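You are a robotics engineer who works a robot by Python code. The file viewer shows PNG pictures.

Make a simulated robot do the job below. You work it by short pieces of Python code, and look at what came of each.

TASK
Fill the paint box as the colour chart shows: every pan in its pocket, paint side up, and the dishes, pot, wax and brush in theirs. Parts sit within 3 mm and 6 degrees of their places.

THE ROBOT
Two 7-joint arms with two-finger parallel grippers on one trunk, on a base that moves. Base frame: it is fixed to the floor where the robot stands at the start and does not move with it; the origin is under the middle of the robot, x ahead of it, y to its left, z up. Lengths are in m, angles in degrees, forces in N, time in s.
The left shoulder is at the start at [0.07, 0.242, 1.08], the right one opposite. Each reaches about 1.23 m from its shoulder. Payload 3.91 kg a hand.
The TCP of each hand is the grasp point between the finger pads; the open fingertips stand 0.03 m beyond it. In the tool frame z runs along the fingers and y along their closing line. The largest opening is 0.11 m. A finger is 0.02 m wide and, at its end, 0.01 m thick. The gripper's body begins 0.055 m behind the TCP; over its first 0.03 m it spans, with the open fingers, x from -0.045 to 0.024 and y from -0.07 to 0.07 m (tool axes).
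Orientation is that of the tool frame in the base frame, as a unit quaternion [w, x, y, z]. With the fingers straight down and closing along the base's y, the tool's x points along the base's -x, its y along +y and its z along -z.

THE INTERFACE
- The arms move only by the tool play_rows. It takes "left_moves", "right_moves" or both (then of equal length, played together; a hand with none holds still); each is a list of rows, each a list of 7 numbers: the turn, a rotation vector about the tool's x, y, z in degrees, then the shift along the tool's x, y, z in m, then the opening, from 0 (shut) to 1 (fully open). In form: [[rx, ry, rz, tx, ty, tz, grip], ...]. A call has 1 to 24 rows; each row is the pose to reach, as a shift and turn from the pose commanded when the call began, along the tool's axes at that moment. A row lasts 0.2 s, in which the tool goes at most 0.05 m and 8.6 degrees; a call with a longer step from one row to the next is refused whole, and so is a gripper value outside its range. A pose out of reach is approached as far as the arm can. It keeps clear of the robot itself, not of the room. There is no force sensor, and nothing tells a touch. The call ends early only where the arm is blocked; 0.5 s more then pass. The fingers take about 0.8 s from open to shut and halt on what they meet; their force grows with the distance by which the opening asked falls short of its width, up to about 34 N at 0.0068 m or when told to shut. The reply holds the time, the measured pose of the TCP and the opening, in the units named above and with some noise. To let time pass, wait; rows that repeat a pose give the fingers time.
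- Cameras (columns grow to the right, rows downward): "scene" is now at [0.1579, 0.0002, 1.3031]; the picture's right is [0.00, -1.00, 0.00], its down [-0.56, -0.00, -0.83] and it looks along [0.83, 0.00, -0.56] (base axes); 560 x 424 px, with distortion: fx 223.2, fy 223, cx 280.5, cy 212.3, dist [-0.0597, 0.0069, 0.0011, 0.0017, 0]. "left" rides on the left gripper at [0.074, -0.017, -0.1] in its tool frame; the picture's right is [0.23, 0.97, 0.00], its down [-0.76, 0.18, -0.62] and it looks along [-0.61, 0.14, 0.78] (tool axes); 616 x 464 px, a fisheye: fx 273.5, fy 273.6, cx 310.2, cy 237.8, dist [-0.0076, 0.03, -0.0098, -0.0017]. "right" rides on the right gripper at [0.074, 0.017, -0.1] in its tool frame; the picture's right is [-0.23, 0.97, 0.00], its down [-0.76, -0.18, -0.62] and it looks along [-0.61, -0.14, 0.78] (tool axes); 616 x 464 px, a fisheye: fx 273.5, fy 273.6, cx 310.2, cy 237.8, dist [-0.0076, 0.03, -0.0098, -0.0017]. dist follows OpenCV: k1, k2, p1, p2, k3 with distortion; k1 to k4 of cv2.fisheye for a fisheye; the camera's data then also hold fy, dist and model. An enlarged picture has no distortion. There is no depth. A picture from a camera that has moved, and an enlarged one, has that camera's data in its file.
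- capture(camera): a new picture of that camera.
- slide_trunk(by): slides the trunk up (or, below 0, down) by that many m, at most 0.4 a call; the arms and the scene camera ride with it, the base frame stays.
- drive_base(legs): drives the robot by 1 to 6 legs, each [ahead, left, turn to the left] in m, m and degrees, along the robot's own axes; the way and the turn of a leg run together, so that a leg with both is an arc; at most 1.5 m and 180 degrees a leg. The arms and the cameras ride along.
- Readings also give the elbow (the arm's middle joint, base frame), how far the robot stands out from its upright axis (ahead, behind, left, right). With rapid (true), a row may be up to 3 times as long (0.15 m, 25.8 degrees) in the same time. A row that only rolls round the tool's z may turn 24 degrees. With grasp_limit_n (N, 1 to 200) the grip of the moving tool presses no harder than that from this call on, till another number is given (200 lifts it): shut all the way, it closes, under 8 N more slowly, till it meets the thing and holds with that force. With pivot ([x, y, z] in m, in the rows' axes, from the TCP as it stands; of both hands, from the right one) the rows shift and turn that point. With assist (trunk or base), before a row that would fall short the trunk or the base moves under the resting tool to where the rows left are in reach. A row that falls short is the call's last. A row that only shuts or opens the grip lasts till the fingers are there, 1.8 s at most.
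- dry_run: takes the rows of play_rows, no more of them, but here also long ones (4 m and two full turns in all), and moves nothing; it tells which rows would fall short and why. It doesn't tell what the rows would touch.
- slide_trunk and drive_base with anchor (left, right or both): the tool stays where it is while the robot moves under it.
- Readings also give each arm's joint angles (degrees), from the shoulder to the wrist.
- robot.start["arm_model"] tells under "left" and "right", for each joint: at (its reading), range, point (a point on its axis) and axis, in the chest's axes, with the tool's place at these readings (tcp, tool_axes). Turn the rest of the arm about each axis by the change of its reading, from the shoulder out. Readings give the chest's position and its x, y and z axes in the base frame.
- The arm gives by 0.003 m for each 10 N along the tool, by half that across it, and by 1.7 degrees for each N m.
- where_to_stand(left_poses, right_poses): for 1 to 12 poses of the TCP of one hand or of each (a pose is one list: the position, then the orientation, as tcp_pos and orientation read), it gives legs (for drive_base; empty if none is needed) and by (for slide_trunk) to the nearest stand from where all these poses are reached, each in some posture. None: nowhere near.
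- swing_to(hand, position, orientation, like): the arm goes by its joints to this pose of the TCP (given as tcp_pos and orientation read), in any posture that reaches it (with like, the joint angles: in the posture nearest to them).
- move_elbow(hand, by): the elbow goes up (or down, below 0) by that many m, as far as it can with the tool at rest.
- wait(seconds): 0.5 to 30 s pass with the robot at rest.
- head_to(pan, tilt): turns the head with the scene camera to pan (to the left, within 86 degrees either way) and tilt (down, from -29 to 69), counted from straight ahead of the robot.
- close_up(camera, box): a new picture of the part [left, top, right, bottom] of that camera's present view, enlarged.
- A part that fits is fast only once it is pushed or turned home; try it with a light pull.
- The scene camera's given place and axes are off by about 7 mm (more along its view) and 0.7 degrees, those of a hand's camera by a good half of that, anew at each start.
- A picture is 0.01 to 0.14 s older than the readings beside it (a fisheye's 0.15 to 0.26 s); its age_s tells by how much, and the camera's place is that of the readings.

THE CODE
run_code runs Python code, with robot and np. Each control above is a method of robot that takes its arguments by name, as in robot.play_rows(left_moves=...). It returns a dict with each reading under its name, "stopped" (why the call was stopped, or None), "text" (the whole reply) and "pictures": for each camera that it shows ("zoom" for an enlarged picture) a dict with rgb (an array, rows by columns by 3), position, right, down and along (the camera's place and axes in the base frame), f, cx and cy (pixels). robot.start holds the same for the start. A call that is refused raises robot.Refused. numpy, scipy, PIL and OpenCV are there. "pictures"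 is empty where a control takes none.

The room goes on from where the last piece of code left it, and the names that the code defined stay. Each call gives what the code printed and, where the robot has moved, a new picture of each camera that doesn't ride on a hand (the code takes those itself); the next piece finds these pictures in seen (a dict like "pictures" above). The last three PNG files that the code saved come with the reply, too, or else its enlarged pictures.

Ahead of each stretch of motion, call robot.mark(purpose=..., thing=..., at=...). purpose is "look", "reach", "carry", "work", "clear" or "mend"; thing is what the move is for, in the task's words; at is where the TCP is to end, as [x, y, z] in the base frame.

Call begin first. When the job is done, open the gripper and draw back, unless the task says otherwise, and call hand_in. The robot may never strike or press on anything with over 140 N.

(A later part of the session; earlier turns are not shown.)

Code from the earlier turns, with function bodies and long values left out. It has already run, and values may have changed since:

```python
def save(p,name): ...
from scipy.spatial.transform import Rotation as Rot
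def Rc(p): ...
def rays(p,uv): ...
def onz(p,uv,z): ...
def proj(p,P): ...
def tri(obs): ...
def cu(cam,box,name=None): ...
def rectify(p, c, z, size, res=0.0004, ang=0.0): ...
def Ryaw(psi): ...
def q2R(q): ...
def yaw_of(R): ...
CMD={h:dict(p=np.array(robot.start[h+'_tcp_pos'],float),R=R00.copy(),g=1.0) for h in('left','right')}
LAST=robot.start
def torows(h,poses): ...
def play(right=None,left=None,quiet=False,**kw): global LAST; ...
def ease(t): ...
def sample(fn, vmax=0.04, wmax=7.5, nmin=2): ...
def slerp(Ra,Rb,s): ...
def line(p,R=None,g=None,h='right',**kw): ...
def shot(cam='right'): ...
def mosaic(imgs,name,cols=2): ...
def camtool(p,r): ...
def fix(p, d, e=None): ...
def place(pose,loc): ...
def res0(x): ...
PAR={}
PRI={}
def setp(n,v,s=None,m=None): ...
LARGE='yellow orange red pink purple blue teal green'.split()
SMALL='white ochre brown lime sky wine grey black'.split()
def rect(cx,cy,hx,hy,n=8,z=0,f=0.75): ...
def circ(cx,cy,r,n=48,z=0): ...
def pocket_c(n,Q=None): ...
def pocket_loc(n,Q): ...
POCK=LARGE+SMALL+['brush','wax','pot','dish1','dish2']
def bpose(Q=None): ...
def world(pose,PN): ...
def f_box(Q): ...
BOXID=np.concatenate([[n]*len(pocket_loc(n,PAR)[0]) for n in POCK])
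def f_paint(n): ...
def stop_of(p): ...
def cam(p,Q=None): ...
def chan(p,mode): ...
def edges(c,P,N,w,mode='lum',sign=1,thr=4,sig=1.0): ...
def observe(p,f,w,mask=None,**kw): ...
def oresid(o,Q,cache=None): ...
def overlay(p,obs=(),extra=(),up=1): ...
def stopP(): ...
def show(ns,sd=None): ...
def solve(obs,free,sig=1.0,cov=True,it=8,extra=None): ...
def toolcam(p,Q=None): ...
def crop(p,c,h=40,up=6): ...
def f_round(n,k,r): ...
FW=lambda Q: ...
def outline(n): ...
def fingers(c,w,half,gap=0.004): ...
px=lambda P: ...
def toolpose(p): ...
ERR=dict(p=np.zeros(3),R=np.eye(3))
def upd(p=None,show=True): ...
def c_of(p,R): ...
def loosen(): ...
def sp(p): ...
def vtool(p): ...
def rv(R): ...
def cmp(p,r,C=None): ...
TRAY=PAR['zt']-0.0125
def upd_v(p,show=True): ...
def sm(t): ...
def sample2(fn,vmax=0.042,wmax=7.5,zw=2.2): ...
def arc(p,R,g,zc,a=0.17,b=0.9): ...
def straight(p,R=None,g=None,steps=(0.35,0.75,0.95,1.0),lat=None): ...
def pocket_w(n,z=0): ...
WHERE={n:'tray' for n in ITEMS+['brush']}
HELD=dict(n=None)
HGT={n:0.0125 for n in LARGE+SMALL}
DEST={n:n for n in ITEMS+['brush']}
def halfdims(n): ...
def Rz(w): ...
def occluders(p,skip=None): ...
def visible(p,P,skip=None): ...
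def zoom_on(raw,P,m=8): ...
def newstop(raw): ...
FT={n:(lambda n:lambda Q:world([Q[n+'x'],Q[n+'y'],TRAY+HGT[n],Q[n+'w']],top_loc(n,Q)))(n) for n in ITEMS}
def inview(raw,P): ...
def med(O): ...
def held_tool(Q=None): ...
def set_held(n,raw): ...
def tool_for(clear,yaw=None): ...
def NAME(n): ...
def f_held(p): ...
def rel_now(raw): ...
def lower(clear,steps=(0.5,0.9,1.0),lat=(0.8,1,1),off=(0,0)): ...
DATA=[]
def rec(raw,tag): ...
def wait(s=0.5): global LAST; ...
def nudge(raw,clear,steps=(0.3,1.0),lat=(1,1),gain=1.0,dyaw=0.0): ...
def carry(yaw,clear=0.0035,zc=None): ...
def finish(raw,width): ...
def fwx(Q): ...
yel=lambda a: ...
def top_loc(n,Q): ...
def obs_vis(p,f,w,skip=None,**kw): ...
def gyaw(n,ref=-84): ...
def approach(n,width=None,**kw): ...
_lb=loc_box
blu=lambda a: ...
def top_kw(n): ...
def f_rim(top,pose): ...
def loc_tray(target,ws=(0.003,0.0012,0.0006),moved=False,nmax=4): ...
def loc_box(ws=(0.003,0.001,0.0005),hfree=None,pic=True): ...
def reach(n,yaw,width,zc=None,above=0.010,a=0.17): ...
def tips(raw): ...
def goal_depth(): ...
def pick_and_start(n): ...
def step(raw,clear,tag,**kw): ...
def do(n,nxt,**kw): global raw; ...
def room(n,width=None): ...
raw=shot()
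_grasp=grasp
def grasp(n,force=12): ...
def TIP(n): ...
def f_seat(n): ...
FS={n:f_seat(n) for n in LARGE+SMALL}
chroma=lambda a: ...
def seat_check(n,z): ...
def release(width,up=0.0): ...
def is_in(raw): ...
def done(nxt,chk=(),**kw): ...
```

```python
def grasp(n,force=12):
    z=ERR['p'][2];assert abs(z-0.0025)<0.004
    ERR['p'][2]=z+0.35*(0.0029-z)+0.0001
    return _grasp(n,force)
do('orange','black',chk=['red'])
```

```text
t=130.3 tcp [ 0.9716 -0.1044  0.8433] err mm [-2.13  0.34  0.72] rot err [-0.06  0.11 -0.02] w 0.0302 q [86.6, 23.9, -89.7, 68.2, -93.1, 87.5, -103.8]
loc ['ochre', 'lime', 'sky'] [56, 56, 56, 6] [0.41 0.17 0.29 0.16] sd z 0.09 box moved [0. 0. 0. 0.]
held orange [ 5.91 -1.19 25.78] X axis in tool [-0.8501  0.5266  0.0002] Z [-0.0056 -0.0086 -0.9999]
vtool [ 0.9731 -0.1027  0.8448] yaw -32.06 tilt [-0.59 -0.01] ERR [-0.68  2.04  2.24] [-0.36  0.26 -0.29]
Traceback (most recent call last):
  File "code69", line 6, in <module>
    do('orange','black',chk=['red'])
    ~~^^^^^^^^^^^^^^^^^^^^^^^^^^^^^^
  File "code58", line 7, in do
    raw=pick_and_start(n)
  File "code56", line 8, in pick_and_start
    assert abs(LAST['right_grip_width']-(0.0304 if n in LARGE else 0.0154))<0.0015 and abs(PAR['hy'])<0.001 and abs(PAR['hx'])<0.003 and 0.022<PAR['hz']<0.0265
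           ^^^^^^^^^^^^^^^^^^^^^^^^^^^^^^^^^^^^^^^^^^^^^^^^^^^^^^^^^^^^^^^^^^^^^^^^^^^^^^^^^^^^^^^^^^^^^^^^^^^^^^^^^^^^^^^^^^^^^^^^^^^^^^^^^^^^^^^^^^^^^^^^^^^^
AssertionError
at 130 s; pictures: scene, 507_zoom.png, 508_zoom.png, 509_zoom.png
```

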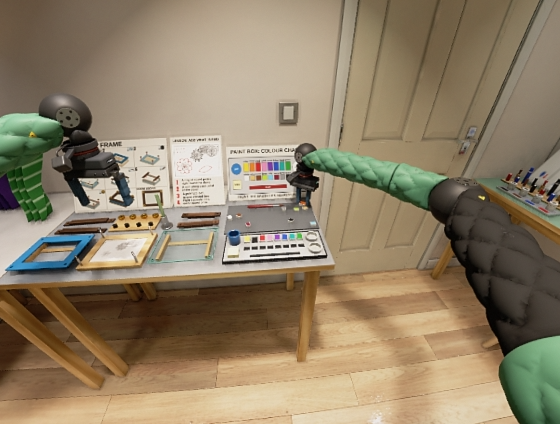

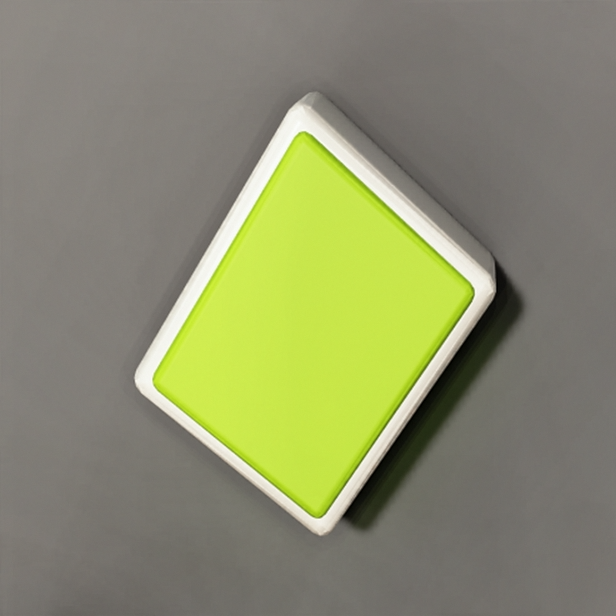

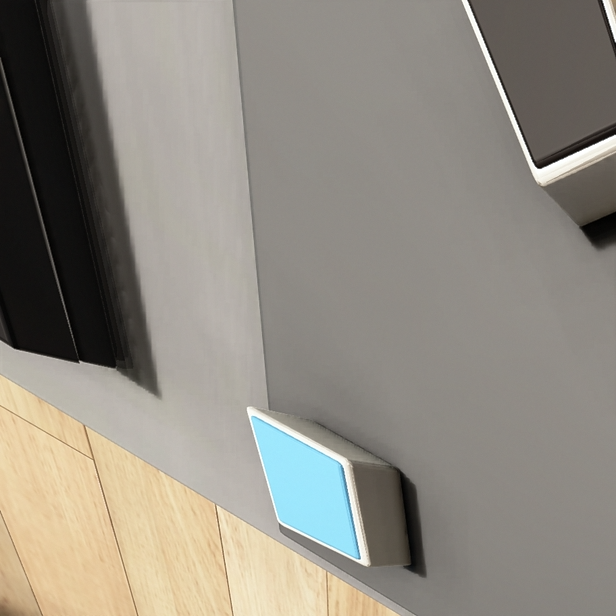

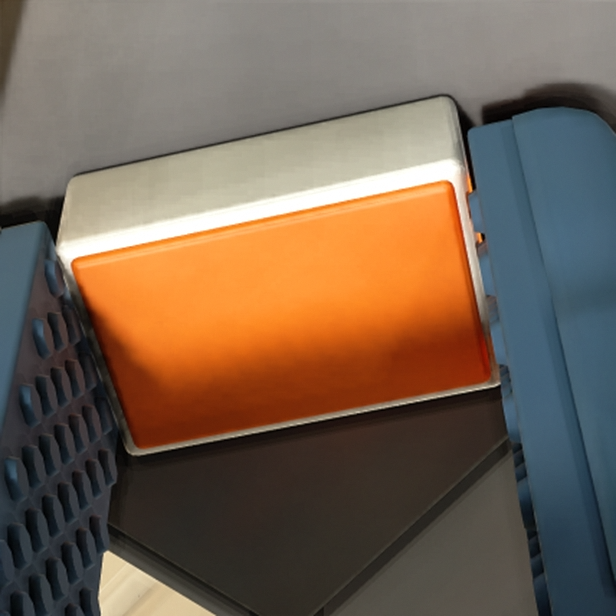

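```python
def boxmask():
    free=np.array([not any(WHERE[m]=='box' and DEST[m]==b for m in WHERE) for b in POCK]);return free[[POCK.index(b) for b in BOXID]]
def placed_marks(raw,near,nmax,skip=()):
    c=[n for n in LARGE+SMALL if WHERE[n]=='box' and n not in skip and n not in('white','grey','pink')]
    for n in c:
        PAR[n+'_Z']=0
        for k,s_ in(('X',0.00025),('Y',0.00025),('W',0.006)): PRI[n+'_'+k]=(0,s_);PAR[n+'_'+k]=float(np.clip(PAR[n+'_'+k],-1.6*s_,1.6*s_))
    c=[n for n in c if (inview(raw,FS[n](PAR)[0])&visible(raw,FS[n](PAR)[0],n)).mean()>0.95]
    c.sort(key=lambda n:np.linalg.norm(pocket_w(n)-near))
    if len(c)>nmax: c=[c[int(round(i))] for i in np.linspace(0,min(len(c)-1,6),nmax)]
    return c
def pan_obs(z,f,n,w,first):
    if first and n not in('grey','black','white'): return obs_vis(z,f,w,skip=n,mode=chroma,sign=-1,thr=2,sig=1.3)
    return obs_vis(z,f,min(w,0.0012),skip=n,**top_kw(n))
def loc_tray(target,ws=(0.0035,0.0015,0.0008,0.0005),moved=False,nmax=4,gripped=False):
    raw=shot();s=newstop(raw);tp=vtool(raw)[0]
    # start from the commanded pose plus the last offset, averaged with the camera's own reading
    dp=0.5*(CMD['right']['p']+ERR['p']-tp)
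    for i in range(3): PAR[s+str(3+i)]+=dp[i]
    cand=[n for n in LARGE+SMALL if WHERE[n]=='tray' and n!=target and n!='white']
    cand=[n for n in cand if (inview(raw,FT[n](PAR)[0])&visible(raw,FT[n](PAR)[0],n)).mean()>0.9]
    cand.sort(key=lambda n:np.hypot(PAR[n+'x']-tp[0],PAR[n+'y']-tp[1]));cand=cand[:nmax]
    Z={n:zoom_on(raw,FT[n](PAR)[0],16) for n in cand+[target]}
    pm=placed_marks(raw,tp,2) if len(cand)<3 else []
    Z.update({n:zoom_on(raw,FS[n](PAR)[0],14) for n in pm})
    fm=boxmask();Pb=f_box(PAR)[0];k=inview(raw,Pb)&visible(raw,Pb)&fm;zb=None
    if k.sum()>40:
        d=np.linalg.norm(Pb-cam(raw)['position'],axis=1);ang=((Pb-cam(raw)['position'])@cam(raw)['along'])/d
        j=np.argmax(np.where(k,ang-2*d,-9));zb=zoom_on(raw,Pb[k&(np.linalg.norm(Pb-Pb[j],axis=1)<0.09)],4)
    ob=bpose();marks=len(cand)+len(pm)+(2 if zb is not None else 0)
    for n_,s_ in(('bx',0.0005),('by',0.0005),('bw',0.004)): PRI[n_]=(PAR[n_],s_)
    def centre():
        tp,tR=vtool(raw);c=np.array([PAR[target+'x'],PAR[target+'y'],TRAY+HGT[target]]);c=c-tR[:,1]*(tR[:,1]@(c-tp)+0.00018)
        PAR[target+'x'],PAR[target+'y']=c[:2];w=np.radians(yaw_of(tR)+90+0.3);PAR[target+'w']+=(w-PAR[target+'w']+np.pi/2)%np.pi-np.pi/2
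    for i,w in enumerate(ws):
        if gripped and i<=1: centre()
        O=[pan_obs(Z[n],FT[n],n,w,i<2) for n in cand]+[pan_obs(Z[n],FS[n],n,w,i<2) for n in pm]
        use=not(gripped and i==0 and marks)
        if use: O.append(pan_obs(Z[target],FT[target],target,w,i<2))
        if zb is not None: O.append(observe(zb,f_box,w,mask=fm&visible(zb,Pb)))
        fr=[]
        if use and i>0 and marks:
            fr=[target+k for k in 'xyw']
            for k,s_ in zip(fr,(0.002,0.002,0.05)): PRI[k]=(PAR[k],s_)
        if zb is not None and len(cand)>=2 and i>1: fr=fr+['bx','by','bw']
        if i>1: fr=fr+[n+'_'+k for n in pm for k in 'XYW']
        sd=solve(O,sp(raw)+fr,sig=0.5,it=5)
    print('loc',cand,pm,[len(o['idx']) for o in O],med(O),'sd z %.2f'%(sd[sp(raw)[5]]*1000),'box moved',((np.array(bpose())-ob)*[1000,1000,1000,57.3]).round(2))
    return raw,Z,O
def _grasp(n,force=12):
    yaw=HELD['gyaw'];yaw=yaw+((np.degrees(PAR[n+'w'])-90-0.3-yaw+90)%180-90)
    pc,Rcmd=c_of([PAR[n+'x'],PAR[n+'y'],TRAY+TIP(n)+0.03],Ryaw(yaw))
    rows=straight(pc,Rcmd,lat=(0.8,1,1,1));rows.append((pc,Rcmd,0.0))
    play(rows,grasp_limit_n=force,quiet=True);print('width',LAST['right_grip_width'])
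    return measure_grip(n)
def measure_grip(n):
    raw,Z,O=loc_tray(n,gripped=True);set_held(n,raw);upd_v(raw);rec(raw,'grip '+n)
    return overlay(Z[n],O)
def _lb(ws,hfree,pic,R=0.055):
    n=HELD['n'];raw=shot();s=newstop(raw)
    dp=0.5*(CMD['right']['p']+ERR['p']-vtool(raw)[0])
    if len(ws)>2:
        for i in range(3): PAR[s+str(3+i)]+=dp[i]
    Pb=f_box(PAR)[0];fm=boxmask();k=inview(raw,Pb)&visible(raw,Pb)&fm;c0=pocket_w(DEST[n])
    zh=zoom_on(raw,np.r_[f_held(raw)(PAR)[0],Pb[BOXID==DEST[n]]],14);Zs=[zh]
    dist=np.linalg.norm(Pb-c0,axis=1)
    for kk in (k&(dist<R),k&(dist>=R)&(dist<0.12)):
        if kk.sum()>12: Zs.append(zoom_on(raw,Pb[kk],8))
    pm=placed_marks(raw,c0,3) if k.sum()<150 else []
    Zp={m:zoom_on(raw,FS[m](PAR)[0],14) for m in pm};fh=f_held(zh)
    for i,w in enumerate(ws):
        O=[observe(z,f_box,w,mask=fm&visible(z,Pb)) for z in Zs]+[pan_obs(Zp[m],FS[m],m,w,i==0) for m in pm]
        sd=solve(O,sp(raw)+([m+'_'+k for m in pm for k in 'XYW'] if i else []),sig=0.5,it=5)
    for w in (0.0008,0.0005):
        Oh=[obs_vis(zh,fh,w,skip=n,**top_kw(n))]
        if hfree: solve(Oh,list(hfree),sig=1.0,it=5)
    d,yw,tl=rel_now(raw);O=O+Oh
    print('locbox',pm,[len(o['idx']) for o in O],med(O),'sd',np.round([sd[k]*1000 for k in sp(raw)[3:]],2),'held',(held_tool()[0]*1000).round(2),'hw %.2f'%np.degrees(PAR['hw']))
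    print('  REL bottom-pocket mm',(d*1000).round(2),'yaw %.2f'%yw,'tilt',tl.round(2))
    upd_v(raw)
    if pic: mosaic([overlay(z,O) for z in Zs],'o.png',3)
    return raw,Zs,O
def start_in(n):
    assert abs(LAST['right_grip_width']-(0.0304 if n in LARGE else 0.0154))<0.0015 and abs(PAR['hy'])<0.0006 and abs(PAR['hx'])<0.003 and 0.022<PAR['hz']<0.0268
    raw=carry(-84,0.004);d,yw,tl=rel_now(raw)
    assert np.abs(d[:2]).max()<0.004 and abs(yw)<2 and abs(PAR['hx']-PRI['hx'][0])<0.0004
    raw=step(raw,goal_depth(),'in');print('  tips %.2f'%(tips(raw)*1000),'goal %.2f'%(goal_depth()*1000))
    return raw
def pick_and_start(n):
    mosaic([grasp(n)],'g.png',1);return start_in(n)
WHERE['orange']='tray';HELD['n']=None
PAR['orangex'],PAR['orangey'],PAR['orangew']=0.9742,-0.1014,np.radians(57.9)
mosaic([measure_grip('orange')],'g.png',1)
```

```text
loc ['ochre', 'lime', 'sky'] [] [56, 56, 56, 54] [0.38 0.33 0.26 0.4 ] sd z 0.09 box moved [0. 0. 0. 0.]
held orange [-0.1  -0.15 25.88] X axis in tool [ 0.0087  0.9999 -0.0067] Z [-0.0047 -0.0067 -1.    ]
vtool [ 0.973  -0.1027  0.8449] yaw -32.03 tilt [-0.47 -0.02] ERR [-0.69  2.03  2.32] [-0.24  0.24 -0.25]
at 130 s; pictures: g.png
```

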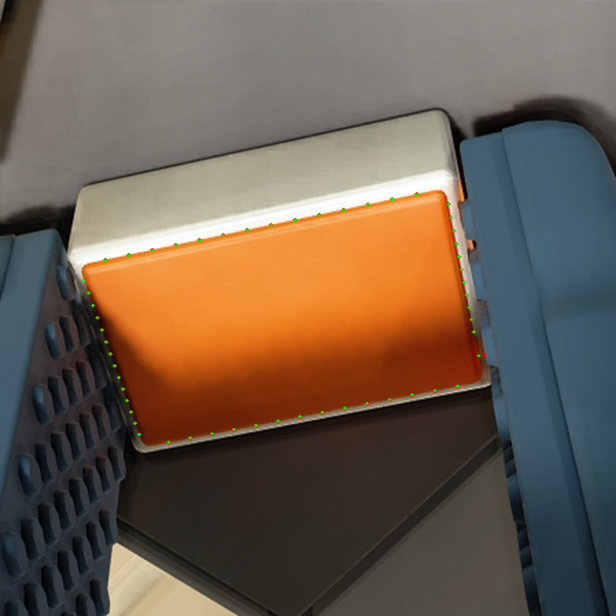

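```python
_carry=carry
def carry(yaw,clear=0.004,zc=None):
    ERR['p']=0.35*ERR['p']+0.65*np.array([-0.0017,0.0004,0.0022]);ERR['R']=Rot.from_rotvec([-0.12,0.1,-0.12],degrees=True).as_matrix()
    return _carry(yaw,clear,zc)
raw=start_in('orange')
if is_in(raw): done('black',chk=['red'])
else: print('NOT IN')
```

```text
12 rows
locbox ['yellow'] [10, 61, 91, 56, 43] [0.1  0.3  0.19 0.31 0.85] sd [0.14 0.12 0.07] held [-0.1  -0.15 25.88] hw -0.06
  REL bottom-pocket mm [-1.59 -1.12  3.13] yaw 0.09 tilt [ 0.19 -0.15]
vtool [0.7354 0.082  0.8555] yaw -85.03 tilt [-0.17  0.56] ERR [-2.69 -0.39  1.37] [ 0.02  0.31 -0.1 ]
  move mm [ 1.3   1.12 -7.2 ] dyaw 0.00
locbox ['yellow'] [0, 52, 79, 56, 43] [0.5  0.23 0.31 0.68] sd [0.13 0.14 0.09] held [-0.06 -0.15 25.88] hw -0.02
  REL bottom-pocket mm [ 0.41  0.14 -3.08] yaw 0.19 tilt [ 0.28 -0.09]
vtool [0.7374 0.0834 0.8493] yaw -84.89 tilt [-0.24  0.64] ERR [-2.06 -0.05  2.36] [-0.06  0.38  0.04]
  q [87.2, 20.8, -90.9, 98.6, -93.0, 88.5, -17.2]
  tips 5.29 goal -4.08
locbox ['red', 'yellow'] [0, 45, 85, 56, 56, 38] [0.65 0.3  0.45 0.25 2.4 ] sd [0.11 0.08 0.08] held [ 0.16 -0.15 25.88] hw -0.02
  REL bottom-pocket mm [ 0.52  0.92 -3.39] yaw 0.13 tilt [ 0.04 -0.08]
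vtool [0.7373 0.084  0.849 ] yaw -84.95 tilt [-0.23  0.41] ERR [-2.16  0.51  2.05] [-0.05  0.15 -0.01]
  SEAT orange dX dY dZ mm, yaw [ 0.32  0.45 -0.05  0.18] 56 [0.42]
  SEAT red dX dY dZ mm, yaw [-0.02  0.01  0.05 -0.05] 56 [0.42]
9 rows
loc ['lime', 'grey', 'ochre'] [] [56, 56, 56, 56, 122] [0.52 0.18 0.43 0.41 0.15] sd z 0.06 box moved [ 0.23  0.01  0.   -0.33]
vtool [ 0.85   -0.0455  0.8574] yaw -122.88 tilt [-0.09 -0.22] ERR [-1.72  0.66  1.4 ] [-0.14 -0.07 -0.35]
  map change 0.27 0.03 -0.11
at 139 s; pictures: scene, o.png
```

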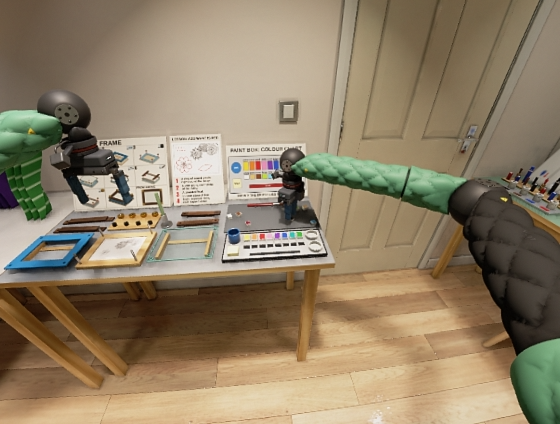

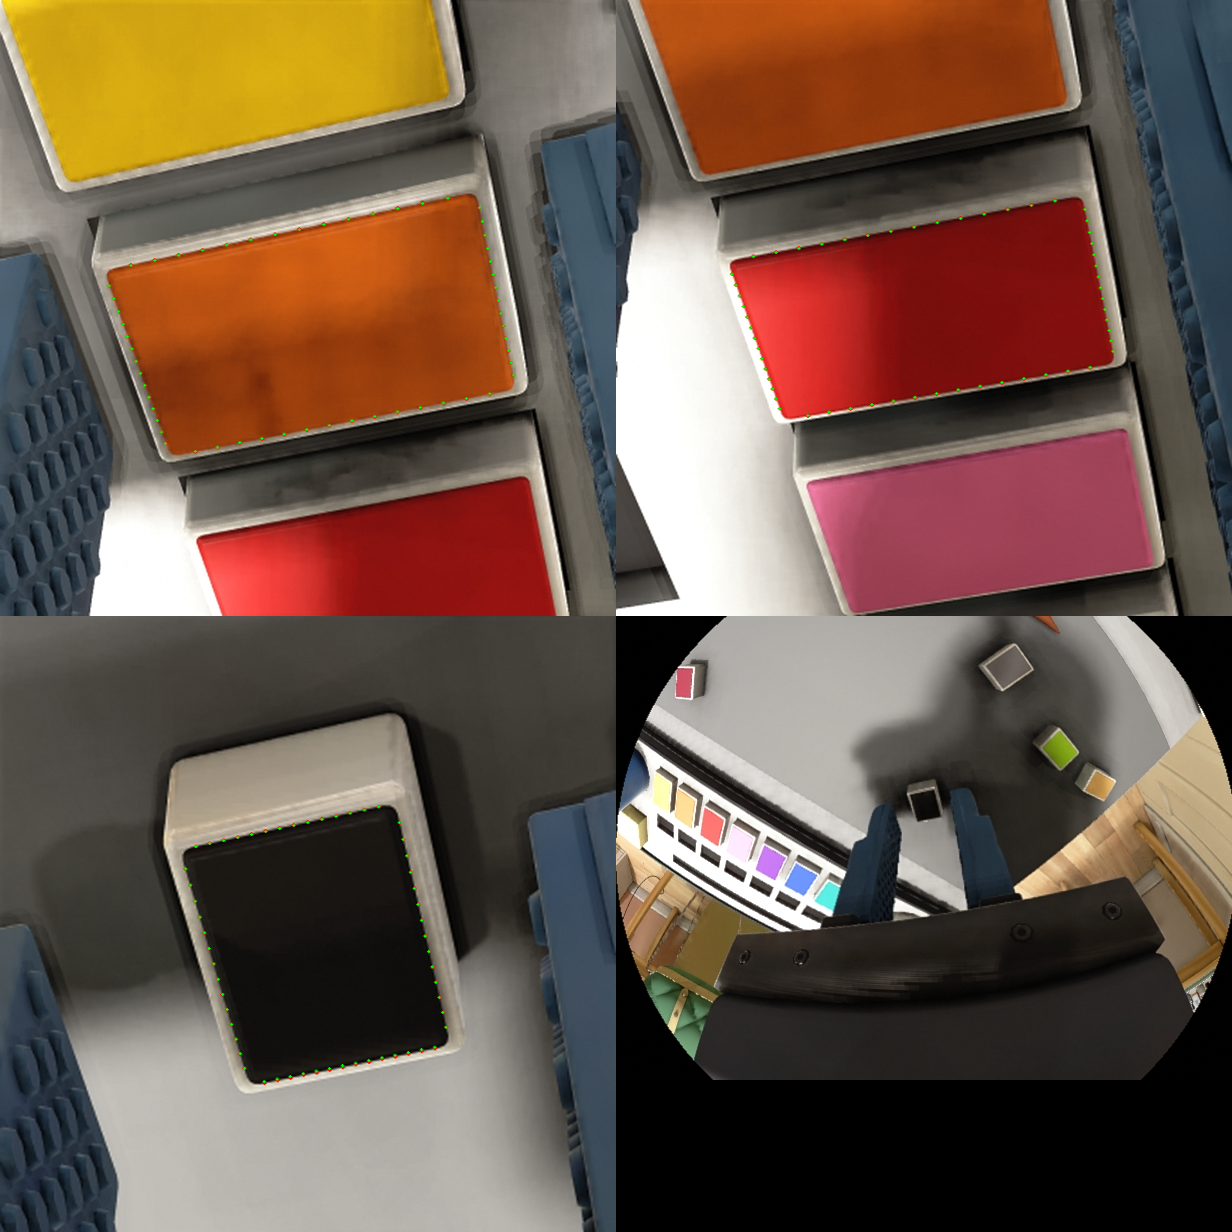

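```python
def goal_depth():
    n=HELD['n'];below=PAR['hz']+HGT[n]-0.03
    return 0.0043-below if n in LARGE else max(-0.0042,0.002-below)
def is_in(raw):
    d,yw,tl=rel_now(raw)
    return d[2]<-0.0026 and abs(PAR['hx']-PRI['hx'][0])<0.0004 and np.abs(d[:2]).max()<0.001 and tips(raw)>0.0007
def done(nxt,chk=(),**kw):
    ok,im=release(0.021);ims=[im]
    for m in chk:
        rw=shot();ims.append(seat_check(m,zoom_on(rw,FS[m](PAR)[0],16))[1])
    if not ok: print('CHECK SEAT');mosaic(ims,'o.png',3);return
    mosaic(ims+(approach(nxt,**kw) if nxt else []),'o.png',3 if len(ims)==1 else 2)
print({n:round(gyaw(n),1) for n in SMALL})
do('black','grey')
```

```text
{'white': np.float64(-153.5), 'ochre': np.float64(-62.6), 'brown': np.float64(-125.5), 'lime': np.float64(-83.5), 'sky': np.float64(-74.3), 'wine': np.float64(-155.6), 'grey': np.float64(-4.3), 'black': np.float64(-122.7)}
width 0.0151
loc ['lime', 'grey', 'ochre'] [] [56, 56, 56, 39, 137] [0.59 0.28 0.38 0.25 0.14] sd z 0.05 box moved [-0.3  -0.    0.    0.02]
held black [-0.15 -0.16 25.71] X axis in tool [0.0037 1.     0.0009] Z [-0.0057  0.0009 -1.    ]
vtool [ 0.8501 -0.0455  0.8447] yaw -122.88 tilt [-0.3   0.13] ERR [-1.81  0.95  3.43] [-0.44  0.07 -0.27]
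10 rows
locbox [] [17, 91, 121, 41] [0.93 0.53 0.21 0.69] sd [0.15 0.13 0.06] held [-0.19 -0.16 25.71] hw -0.05
  REL bottom-pocket mm [ 0.83 -0.53  4.96] yaw -0.27 tilt [-0.11 -0.17]
vtool [ 0.7108 -0.0763  0.8571] yaw -85.40 tilt [-0.15 -0.17] ERR [-0.93  0.06  3.59] [ 0.06  0.01 -0.44]
  move mm [-0.77  0.4  -9.16] dyaw 0.15
locbox ['teal', 'blue', 'purple'] [8, 83, 119, 56, 56, 56, 41] [0.48 0.35 0.2  0.2  0.12 0.19 0.63] sd [0.07 0.08 0.03] held [-0.21 -0.16 25.71] hw -0.02
  REL bottom-pocket mm [-0.39  0.1  -5.01] yaw -0.30 tilt [ 0.   -0.26]
vtool [ 0.7096 -0.0759  0.8472] yaw -85.40 tilt [-0.06 -0.05] ERR [-1.36  0.14  2.78] [ 0.14  0.13 -0.59]
  q [86.8, 37.7, -91.2, 110.6, -93.9, 88.0, -22.0]
  tips 3.20 goal -4.20
locbox [] [14, 85, 118, 41] [0.11 0.4  0.22 0.79] sd [0.13 0.12 0.05] held [ 0.57 -0.16 25.71] hw -0.02
  REL bottom-pocket mm [-0.7   0.7  -4.45] yaw -0.33 tilt [-0.25 -0.18]
vtool [ 0.7092 -0.076   0.8477] yaw -85.43 tilt [-0.12 -0.32] ERR [-1.83 -0.03  3.35] [ 0.09 -0.14 -0.62]
  SEAT black dX dY dZ mm, yaw [-0.35  0.2   0.16  0.01] 56 [0.11]
14 rows
loc ['lime', 'ochre', 'sky'] [] [56, 56, 56, 56] [0.47 0.49 0.74 0.24] sd z 0.06 box moved [0. 0. 0. 0.]
vtool [ 0.9323 -0.0189  0.858 ] yaw -3.98 tilt [-0.2   0.55] ERR [-0.65  1.6   2.02] [-0.12  0.41 -0.33]
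  map change 0.16 -0.11 -0.17
at 150 s; pictures: scene, g.png, o.png
```

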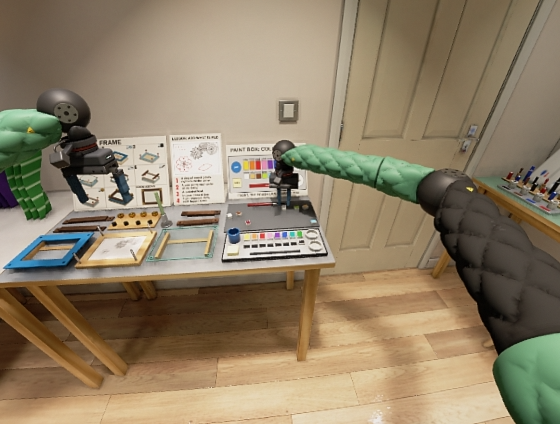

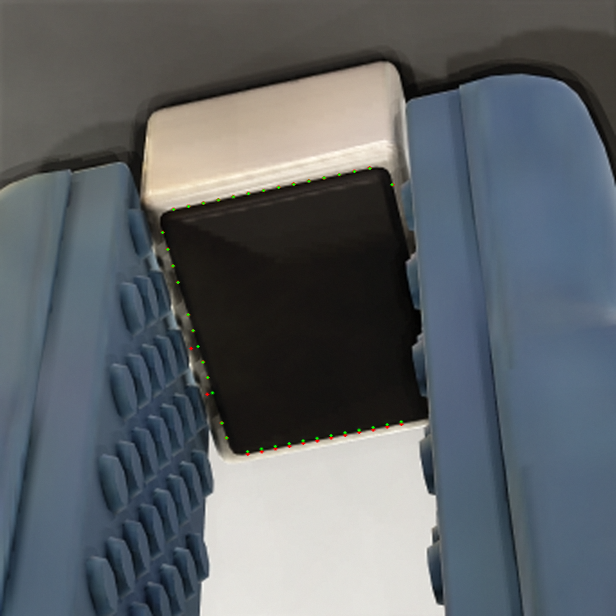

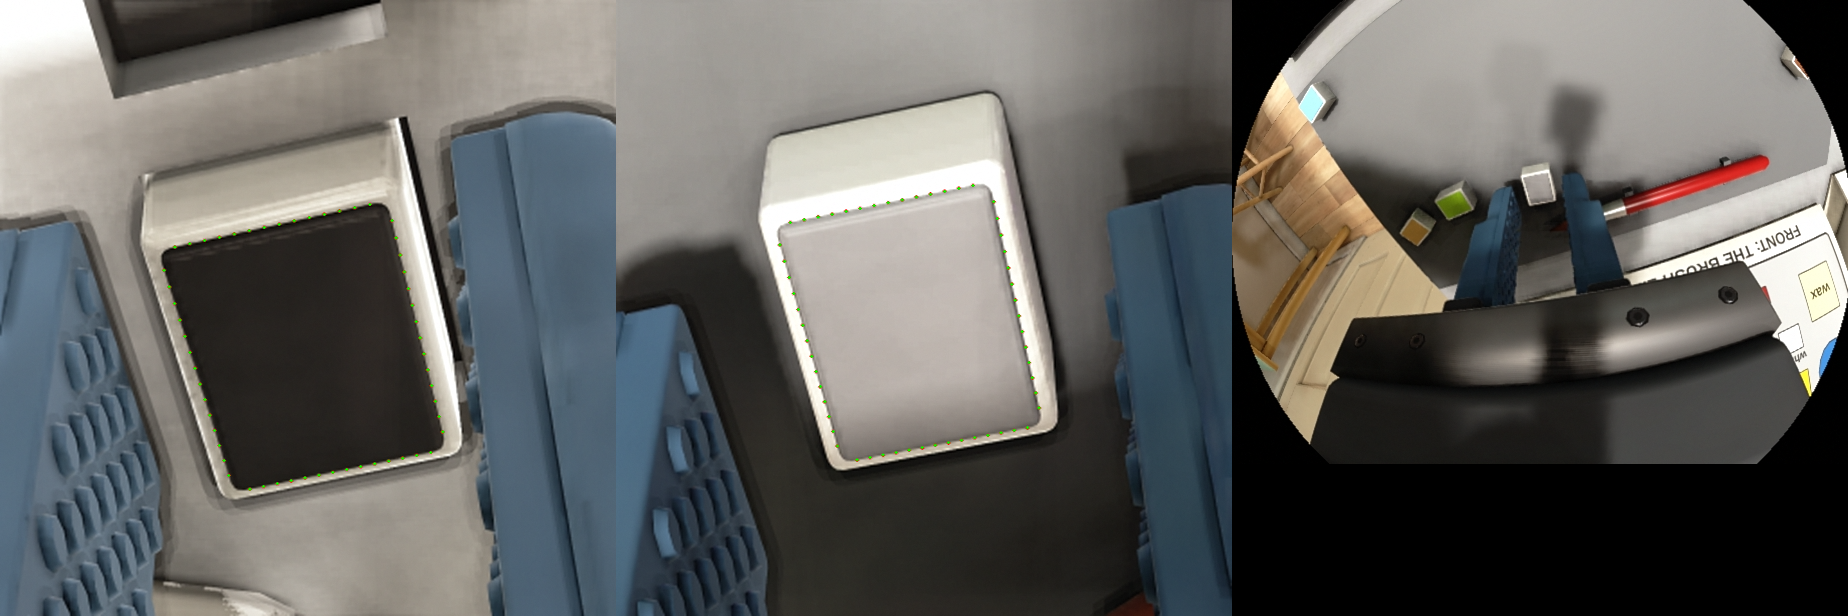

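```python
do('grey','wine')
```

```text
width 0.0152
loc ['lime', 'ochre', 'sky'] [] [56, 56, 56, 40] [0.67 0.41 0.29 0.13] sd z 0.07 box moved [0. 0. 0. 0.]
held grey [ 0.09 -0.07 24.44] X axis in tool [ 0.0075  1.     -0.0042] Z [-0.0004 -0.0041 -1.    ]
vtool [ 0.9314 -0.0202  0.8435] yaw -4.81 tilt [-0.24 -0.  ] ERR [-0.55  1.65  2.57] [-0.35  0.41 -0.41]
15 rows
locbox ['blue', 'purple'] [18, 81, 121, 56, 56, 39] [0.52 0.29 0.19 0.24 0.16 0.5 ] sd [0.08 0.13 0.04] held [ 0.17 -0.07 24.44] hw -0.19
  REL bottom-pocket mm [-0.72 -1.02  4.9 ] yaw -0.35 tilt [-0.04 -0.09]
vtool [ 0.7071 -0.0515  0.8558] yaw -85.83 tilt [0.05 0.2 ] ERR [-1.94 -0.37  3.23] [-0.03  0.07 -0.66]
  move mm [ 0.55  0.95 -9.1 ] dyaw 0.19
locbox ['blue', 'purple'] [8, 74, 110, 56, 56, 40] [0.24 0.36 0.14 0.15 0.14 0.22] sd [0.07 0.12 0.04] held [ 0.21 -0.07 24.44] hw 0.02
  REL bottom-pocket mm [ 0.14  0.6  -4.81] yaw -0.07 tilt [-0.07 -0.23]
vtool [ 0.7078 -0.0499  0.8461] yaw -85.34 tilt [0.19 0.19] ERR [-1.78  0.23  2.62] [ 0.11  0.06 -0.36]
  q [87.3, 35.2, -91.3, 109.9, -93.3, 88.0, -20.3]
  tips 2.12 goal -4.20
locbox ['black', 'blue', 'purple'] [8, 70, 118, 51, 56, 56, 55] [0.29 0.36 0.28 0.11 0.09 0.06 0.83] sd [0.07 0.07 0.03] held [ 0.2  -0.07 24.44] hw 0.02
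  REL bottom-pocket mm [ 0.02  0.34 -5.14] yaw -0.11 tilt [-0.04 -0.35]
vtool [ 0.7078 -0.0503  0.8458] yaw -85.39 tilt [0.31 0.22] ERR [-1.86 -0.1   2.29] [ 0.23  0.09 -0.4 ]
  SEAT grey dX dY dZ mm, yaw [ 0.1   0.34  0.39 -0.08] 56 [0.11]
13 rows
loc ['brown'] [] [56, 56] [0.06 0.09] sd z 0.13 box moved [0. 0. 0. 0.]
vtool [0.8188 0.1174 0.8575] yaw -155.20 tilt [-0.44 -0.3 ] ERR [-2.22  2.01  1.5 ] [-0.21 -0.2   0.  ]
  map change 0.41 0.25 0.04
at 161 s; pictures: scene, g.png, o.png
```

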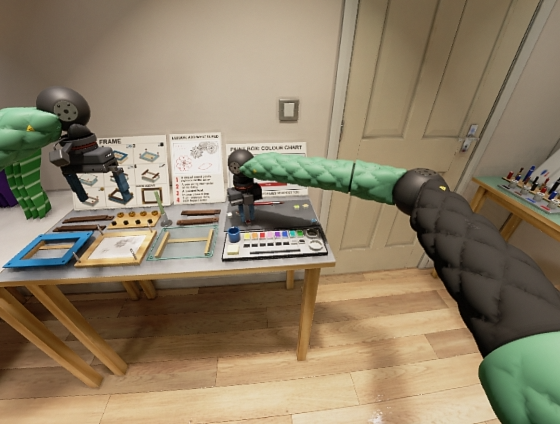

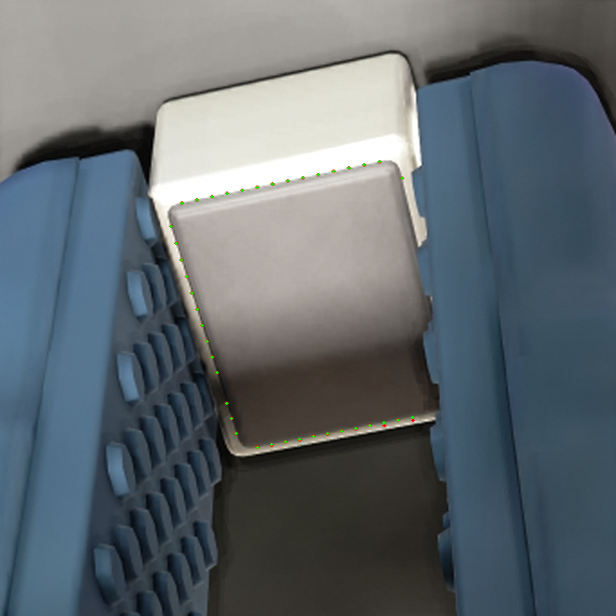

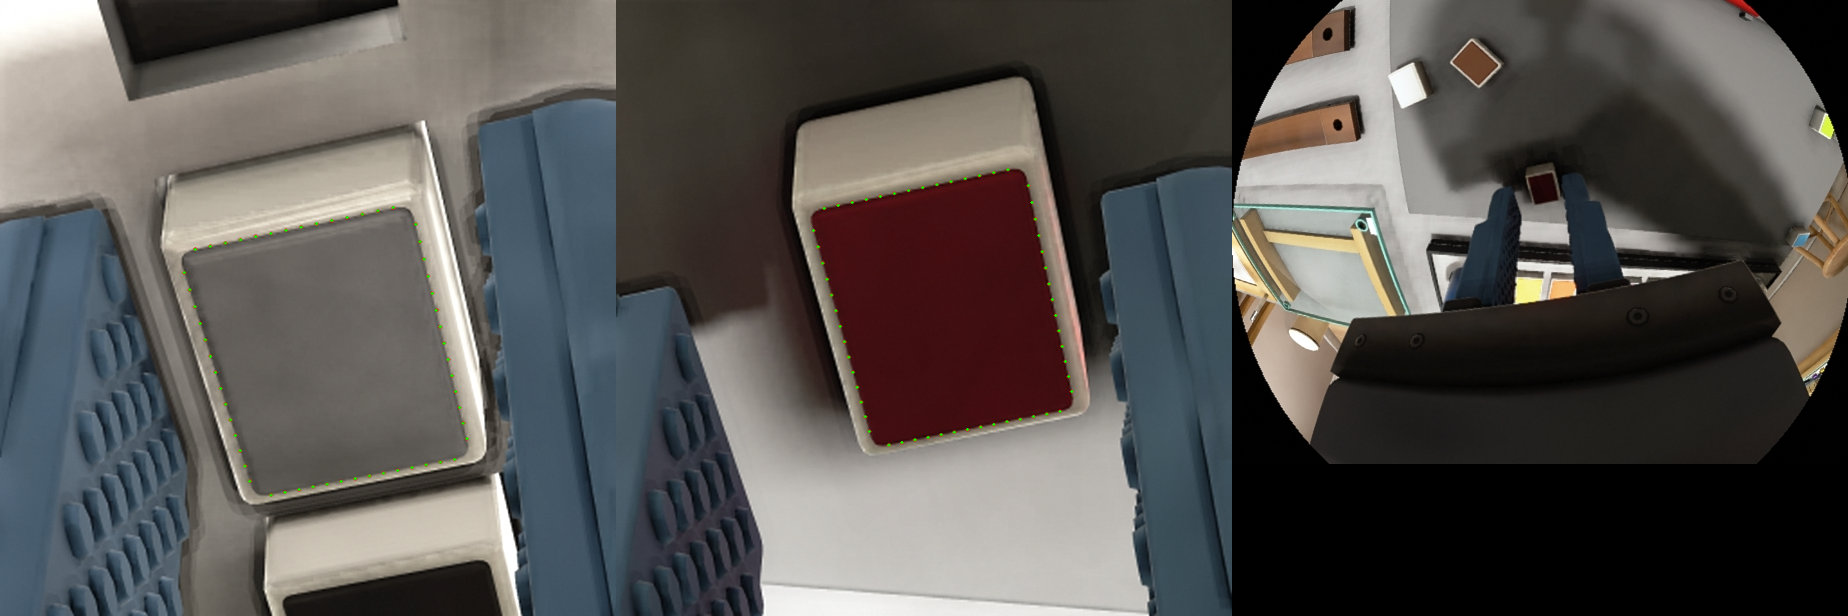

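```python
do('wine','sky')
```

```text
width 0.0157
loc ['brown'] [] [56, 43] [0.05 0.1 ] sd z 0.13 box moved [0. 0. 0. 0.]
held wine [ 0.9  -0.02 23.8 ] X axis in tool [ 0.0056  1.     -0.0019] Z [ 0.0014 -0.0019 -1.    ]
vtool [0.8188 0.116  0.8428] yaw -156.02 tilt [ 0.13 -0.03] ERR [-3.05  1.98  1.59] [-0.08 -0.23 -0.15]
14 rows
locbox ['purple', 'red'] [15, 79, 115, 56, 56, 43] [0.59 0.52 0.14 0.29 0.19 0.17] sd [0.09 0.1  0.03] held [ 0.84 -0.02 23.8 ] hw -0.03
  REL bottom-pocket mm [ 0.53 -0.58  4.17] yaw -0.34 tilt [-0.18  0.03]
vtool [ 0.7059 -0.0257  0.8544] yaw -85.56 tilt [ 0.06 -0.07] ERR [-1.72  0.49  2.15] [-0.13 -0.08 -0.49]
  move mm [-0.51  0.47 -8.37] dyaw 0.19
locbox ['purple'] [6, 71, 115, 56, 43] [0.6  0.4  0.27 0.15 0.18] sd [0.09 0.14 0.05] held [ 0.9  -0.02 23.8 ] hw -0.05
  REL bottom-pocket mm [ 0.41  0.14 -4.5 ] yaw -0.38 tilt [-0.23 -0.37]
vtool [ 0.7057 -0.0253  0.8458] yaw -85.61 tilt [ 0.46 -0.09] ERR [-1.4   0.42  1.85] [ 0.27 -0.1  -0.74]
  q [87.2, 32.9, -91.4, 109.3, -93.6, 87.7, -18.4]
  tips 1.79 goal -4.20
locbox ['purple'] [7, 71, 114, 56, 56] [0.32 0.31 0.22 0.14 0.23] sd [0.09 0.14 0.05] held [ 1.22 -0.02 23.8 ] hw -0.05
  REL bottom-pocket mm [ 0.34  0.18 -4.84] yaw 0.10 tilt [-0.2  -0.38]
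vtool [ 0.7056 -0.0256  0.8454] yaw -85.14 tilt [ 0.47 -0.05] ERR [-1.41  0.13  1.51] [ 0.28 -0.06 -0.26]
  SEAT wine dX dY dZ mm, yaw [ 0.28 -0.11  0.21  0.02] 56 [0.09]
9 rows
loc ['ochre', 'lime'] ['green', 'black'] [56, 56, 56, 56, 56] [0.72 0.44 0.07 0.35 0.23] sd z 0.05 box moved [0. 0. 0. 0.]
vtool [ 0.8298 -0.13    0.8588] yaw -74.18 tilt [-0.38  0.1 ] ERR [-1.44  0.32  2.77] [-0.11  0.04 -0.17]
  map change 0.38 0.12 0.0
at 172 s; pictures: scene, g.png, o.png
```

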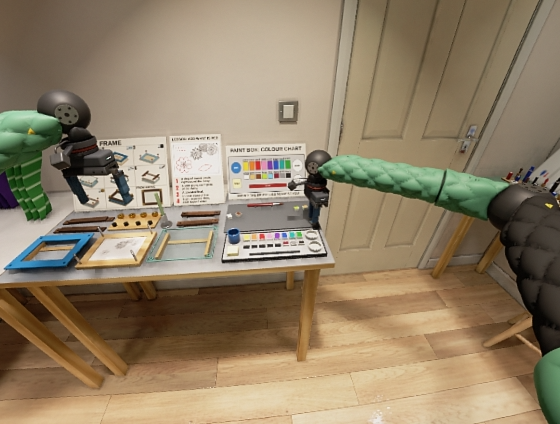

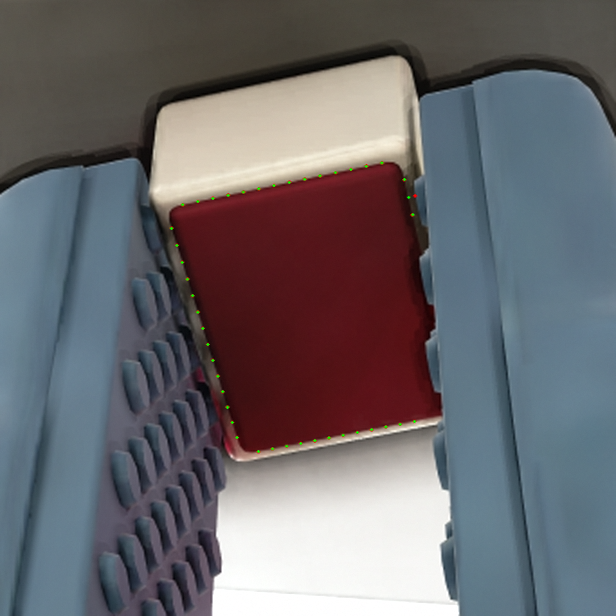

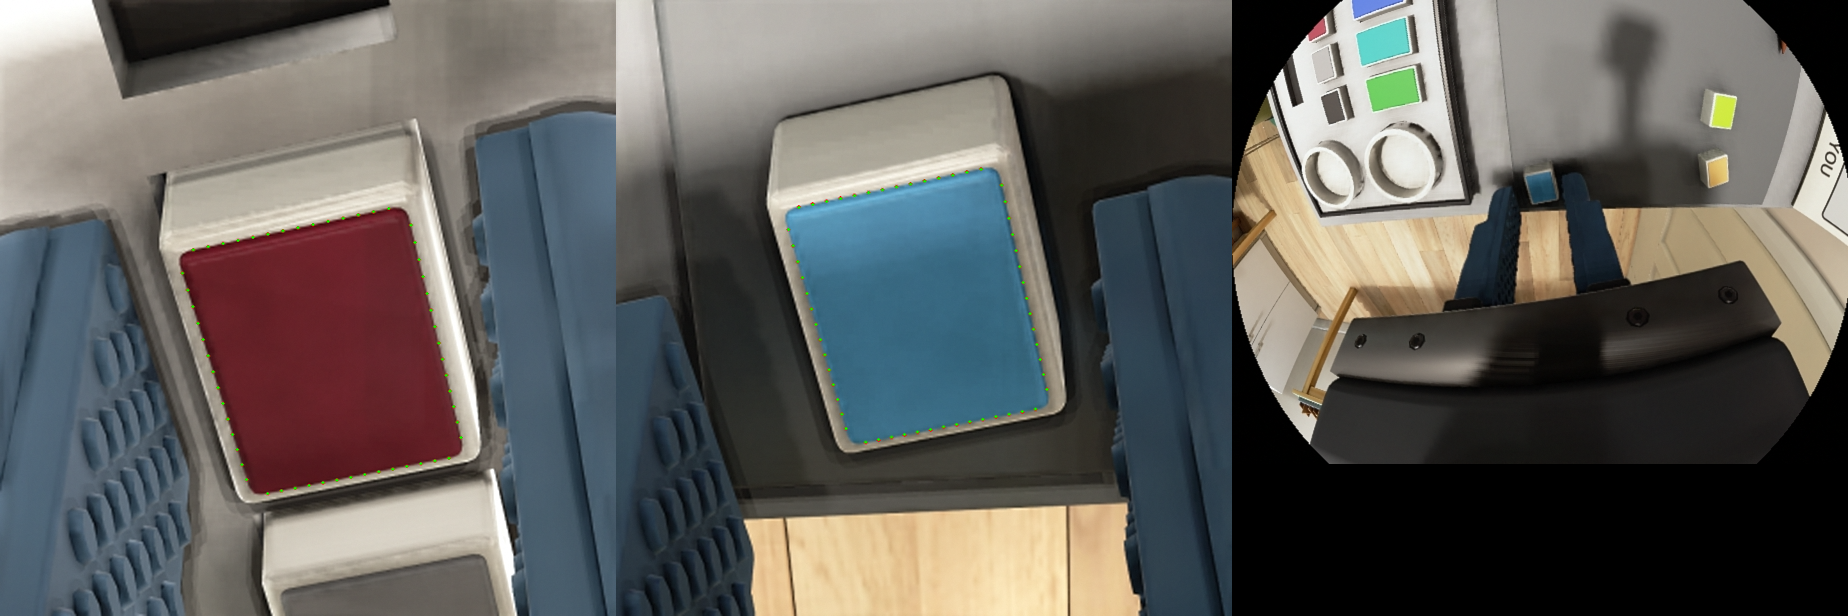

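```python
do('sky','lime')
```

```text
width 0.0153
loc ['ochre', 'lime'] ['green', 'black'] [56, 56, 56, 56, 42] [0.89 0.45 0.04 0.37 0.42] sd z 0.05 box moved [0. 0. 0. 0.]
held sky [ 0.71 -0.2  24.01] X axis in tool [0.0082 1.     0.0031] Z [ 0.0051  0.0031 -1.    ]
vtool [ 0.83   -0.1304  0.843 ] yaw -74.68 tilt [ 0.33 -0.09] ERR [-1.26 -0.26  2.63] [ 0.22 -0.05 -0.28]
9 rows
locbox [] [18, 81, 133, 40] [0.67 0.38 0.18 0.4 ] sd [0.18 0.15 0.06] held [ 0.78 -0.2  24.01] hw -0.14
  REL bottom-pocket mm [-0.35  0.01  4.52] yaw 0.13 tilt [-0.28  0.05]
vtool [0.7026 0.0007 0.855 ] yaw -85.36 tilt [ 0.28 -0.44] ERR [-2.07  0.09  2.87] [-0.14 -0.19 -0.14]
  move mm [ 0.3   0.02 -8.72] dyaw 0.00
locbox ['red'] [8, 69, 132, 56, 42] [0.61 0.33 0.33 0.18 0.31] sd [0.09 0.15 0.04] held [ 0.76 -0.2  24.01] hw -0.06
  REL bottom-pocket mm [-0.02  0.27 -4.28] yaw 0.02 tilt [-0.42 -0.21]
vtool [0.7028 0.0008 0.8462] yaw -85.38 tilt [ 0.55 -0.55] ERR [-2.15  0.21  2.78] [ 0.13 -0.3  -0.17]
  q [87.2, 30.4, -91.6, 108.6, -93.9, 87.2, -16.7]
  tips 2.22 goal -4.20
locbox ['red'] [9, 69, 132, 56, 56] [0.73 0.34 0.27 0.14 1.54] sd [0.09 0.15 0.04] held [ 1.23 -0.2  24.01] hw -0.06
  REL bottom-pocket mm [-0.08  0.79 -4.6 ] yaw 0.06 tilt [-0.37 -0.11]
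vtool [0.7028 0.0009 0.8459] yaw -85.34 tilt [ 0.45 -0.51] ERR [-2.19  0.32  2.47] [ 0.02 -0.26 -0.13]
  SEAT sky dX dY dZ mm, yaw [-0.05  0.42  0.19  0.3 ] 56 [0.14]
10 rows
loc [] ['green', 'wine'] [56, 56, 56] [0.27 0.26 0.12] sd z 0.18 box moved [0. 0. 0. 0.]
vtool [ 0.9243 -0.0711  0.8572] yaw -83.62 tilt [0.04 0.06] ERR [-3.81  0.96  1.18] [ 0.06 -0.2  -0.27]
  map change -2.28 0.08 -0.15
at 182 s; pictures: scene, g.png, o.png
```

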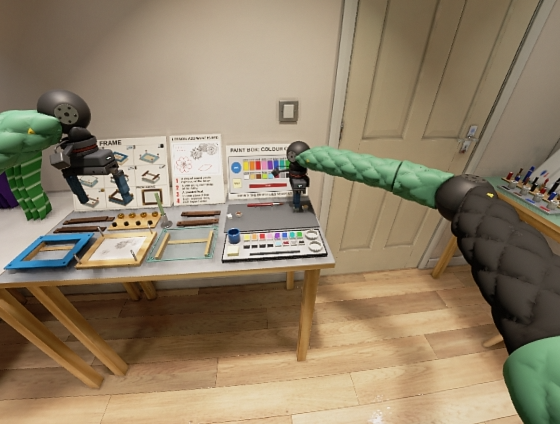

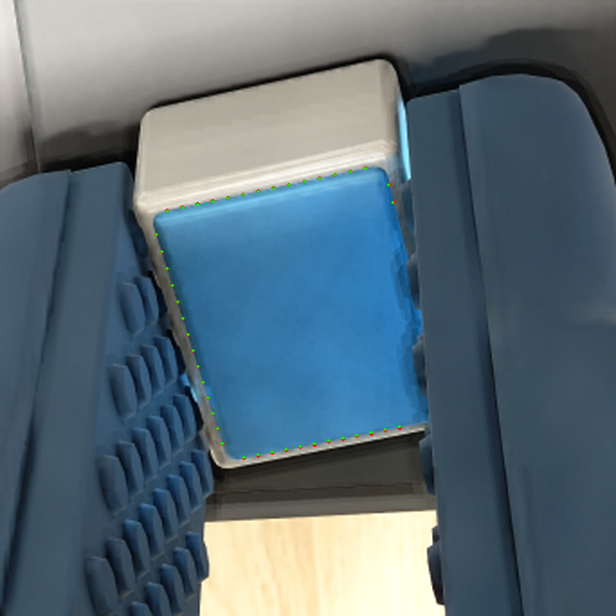

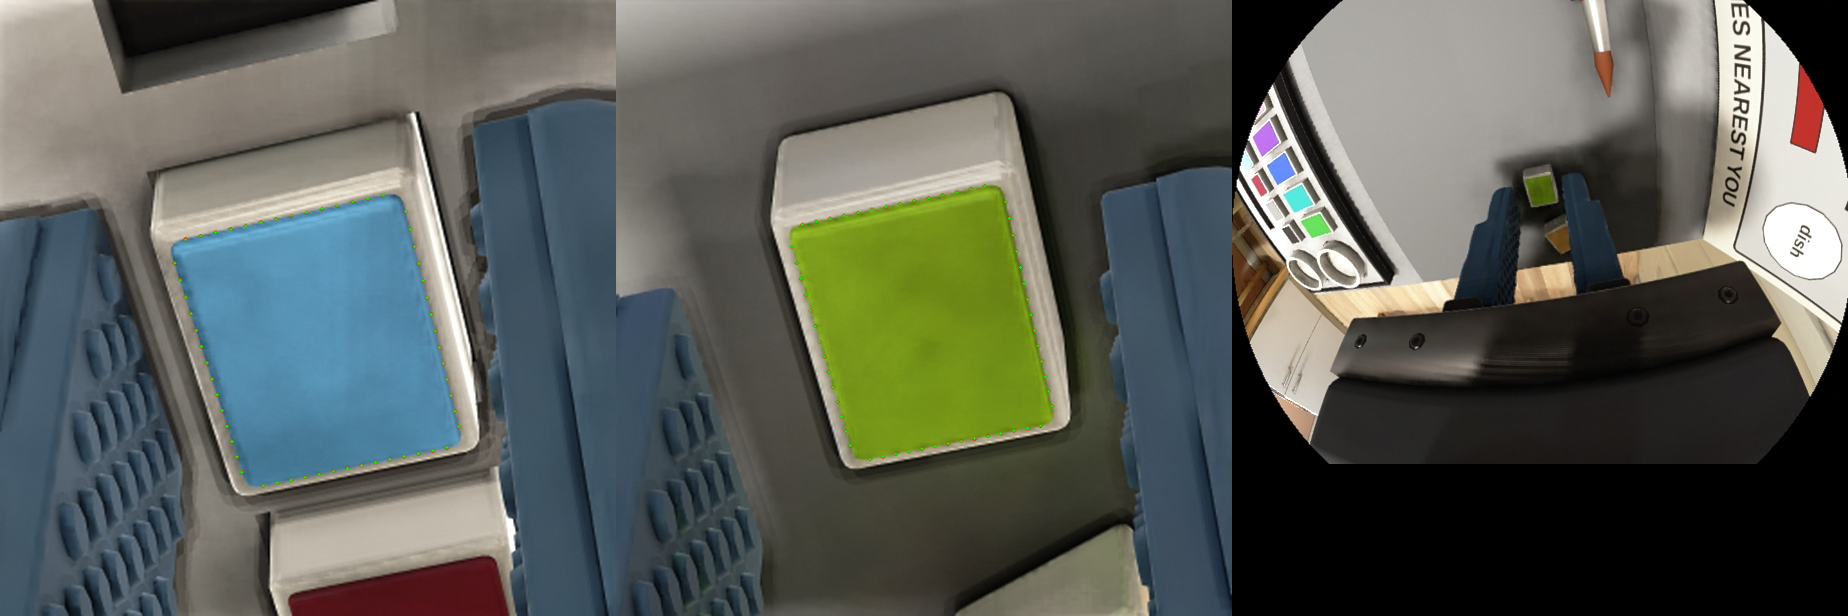

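```python
import inspect
PAR['limex']+=0.00228;PAR['limey']-=0.00008
TP=dict(s=0.0003)
def loc_tray(target,ws=(0.0035,0.0015,0.0008,0.0005),moved=False,nmax=4,gripped=False):
    raw=shot();s=newstop(raw)
    for i in range(6): PAR[s+str(i)]=0
    tp=vtool(raw)[0];dp=0.5*(CMD['right']['p']+ERR['p']-tp)
    for i in range(3): PAR[s+str(3+i)]+=dp[i]
    cand=[n for n in LARGE+SMALL if WHERE[n]=='tray' and n!=target and n!='white']
    cand=[n for n in cand if (inview(raw,FT[n](PAR)[0])&visible(raw,FT[n](PAR)[0],n)).mean()>0.9]
    Z={n:zoom_on(raw,FT[n](PAR)[0],16) for n in cand+[target]}
    pm=placed_marks(raw,tp,4)
    Z.update({n:zoom_on(raw,FS[n](PAR)[0],14) for n in pm})
    marks=len(cand)+len(pm)
    def centre():
        tp,tR=vtool(raw);c=np.array([PAR[target+'x'],PAR[target+'y'],TRAY+HGT[target]]);c=c-tR[:,1]*(tR[:,1]@(c-tp)+0.00018)
        PAR[target+'x'],PAR[target+'y']=c[:2];w=np.radians(yaw_of(tR)+90+0.3);PAR[target+'w']+=(w-PAR[target+'w']+np.pi/2)%np.pi-np.pi/2
    c0=[PAR[target+k] for k in 'xyw']
    for k,v,s_ in zip('xyw',c0,(0.0006,0.0006,0.02) if gripped else (0.00015,0.00015,0.004)): PRI[target+k]=(v,s_)
    for i,w in enumerate(ws):
        if gripped and i==0: centre()
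        O=[pan_obs(Z[n],FT[n],n,w,i<2) for n in cand]+[pan_obs(Z[n],FS[n],n,w,i<2) for n in pm]+[pan_obs(Z[target],FT[target],target,w,i<2)]
        O[-1]['wt']=0.6
        fr=[target+k for k in 'xyw'] if i>0 else []
        if i>1: fr=fr+[n+'_'+k for n in pm for k in 'XYW']
        sd=solve(O,sp(raw)+fr,sig=0.8,it=5)
    print('loc',cand,pm,[len(o['idx']) for o in O],med(O),'sd z %.2f'%(sd[sp(raw)[5]]*1000),'target shift',((np.array([PAR[target+k] for k in 'xyw'])-c0)*[1000,1000,57.3]).round(2))
    return raw,Z,O
ERR['p']=np.array([-0.0018,0.0006,0.002])
raw,Z,O=loc_tray('lime');upd_v(raw);cmp(raw,LAST,CMD['right'])
```

```text
loc [] ['green', 'teal', 'black', 'wine'] [56, 56, 56, 56, 56] [0.13 0.08 0.42 0.15 1.21] sd z 0.25 target shift [-0.39 -0.01  0.02]
vtool [ 0.9261 -0.0705  0.8587] yaw -83.50 tilt [ 0.16 -0.13] ERR [-1.99  1.59  2.7 ] [ 0.18 -0.39 -0.15]
vis [ 0.9261 -0.0705  0.8587] | vis-cam [-0.5 -0.   0.6] [ 0.32 -0.21 -0.06] | vis-tcp [-1.5  0.9  1.7] [ 0.33 -0.28 -0.15] | vis-cmd [-2.   1.6  2.7] [ 0.18 -0.39 -0.15]
at 182 s; pictures: 689_zoom.png, 690_zoom.png, 691_zoom.png
```

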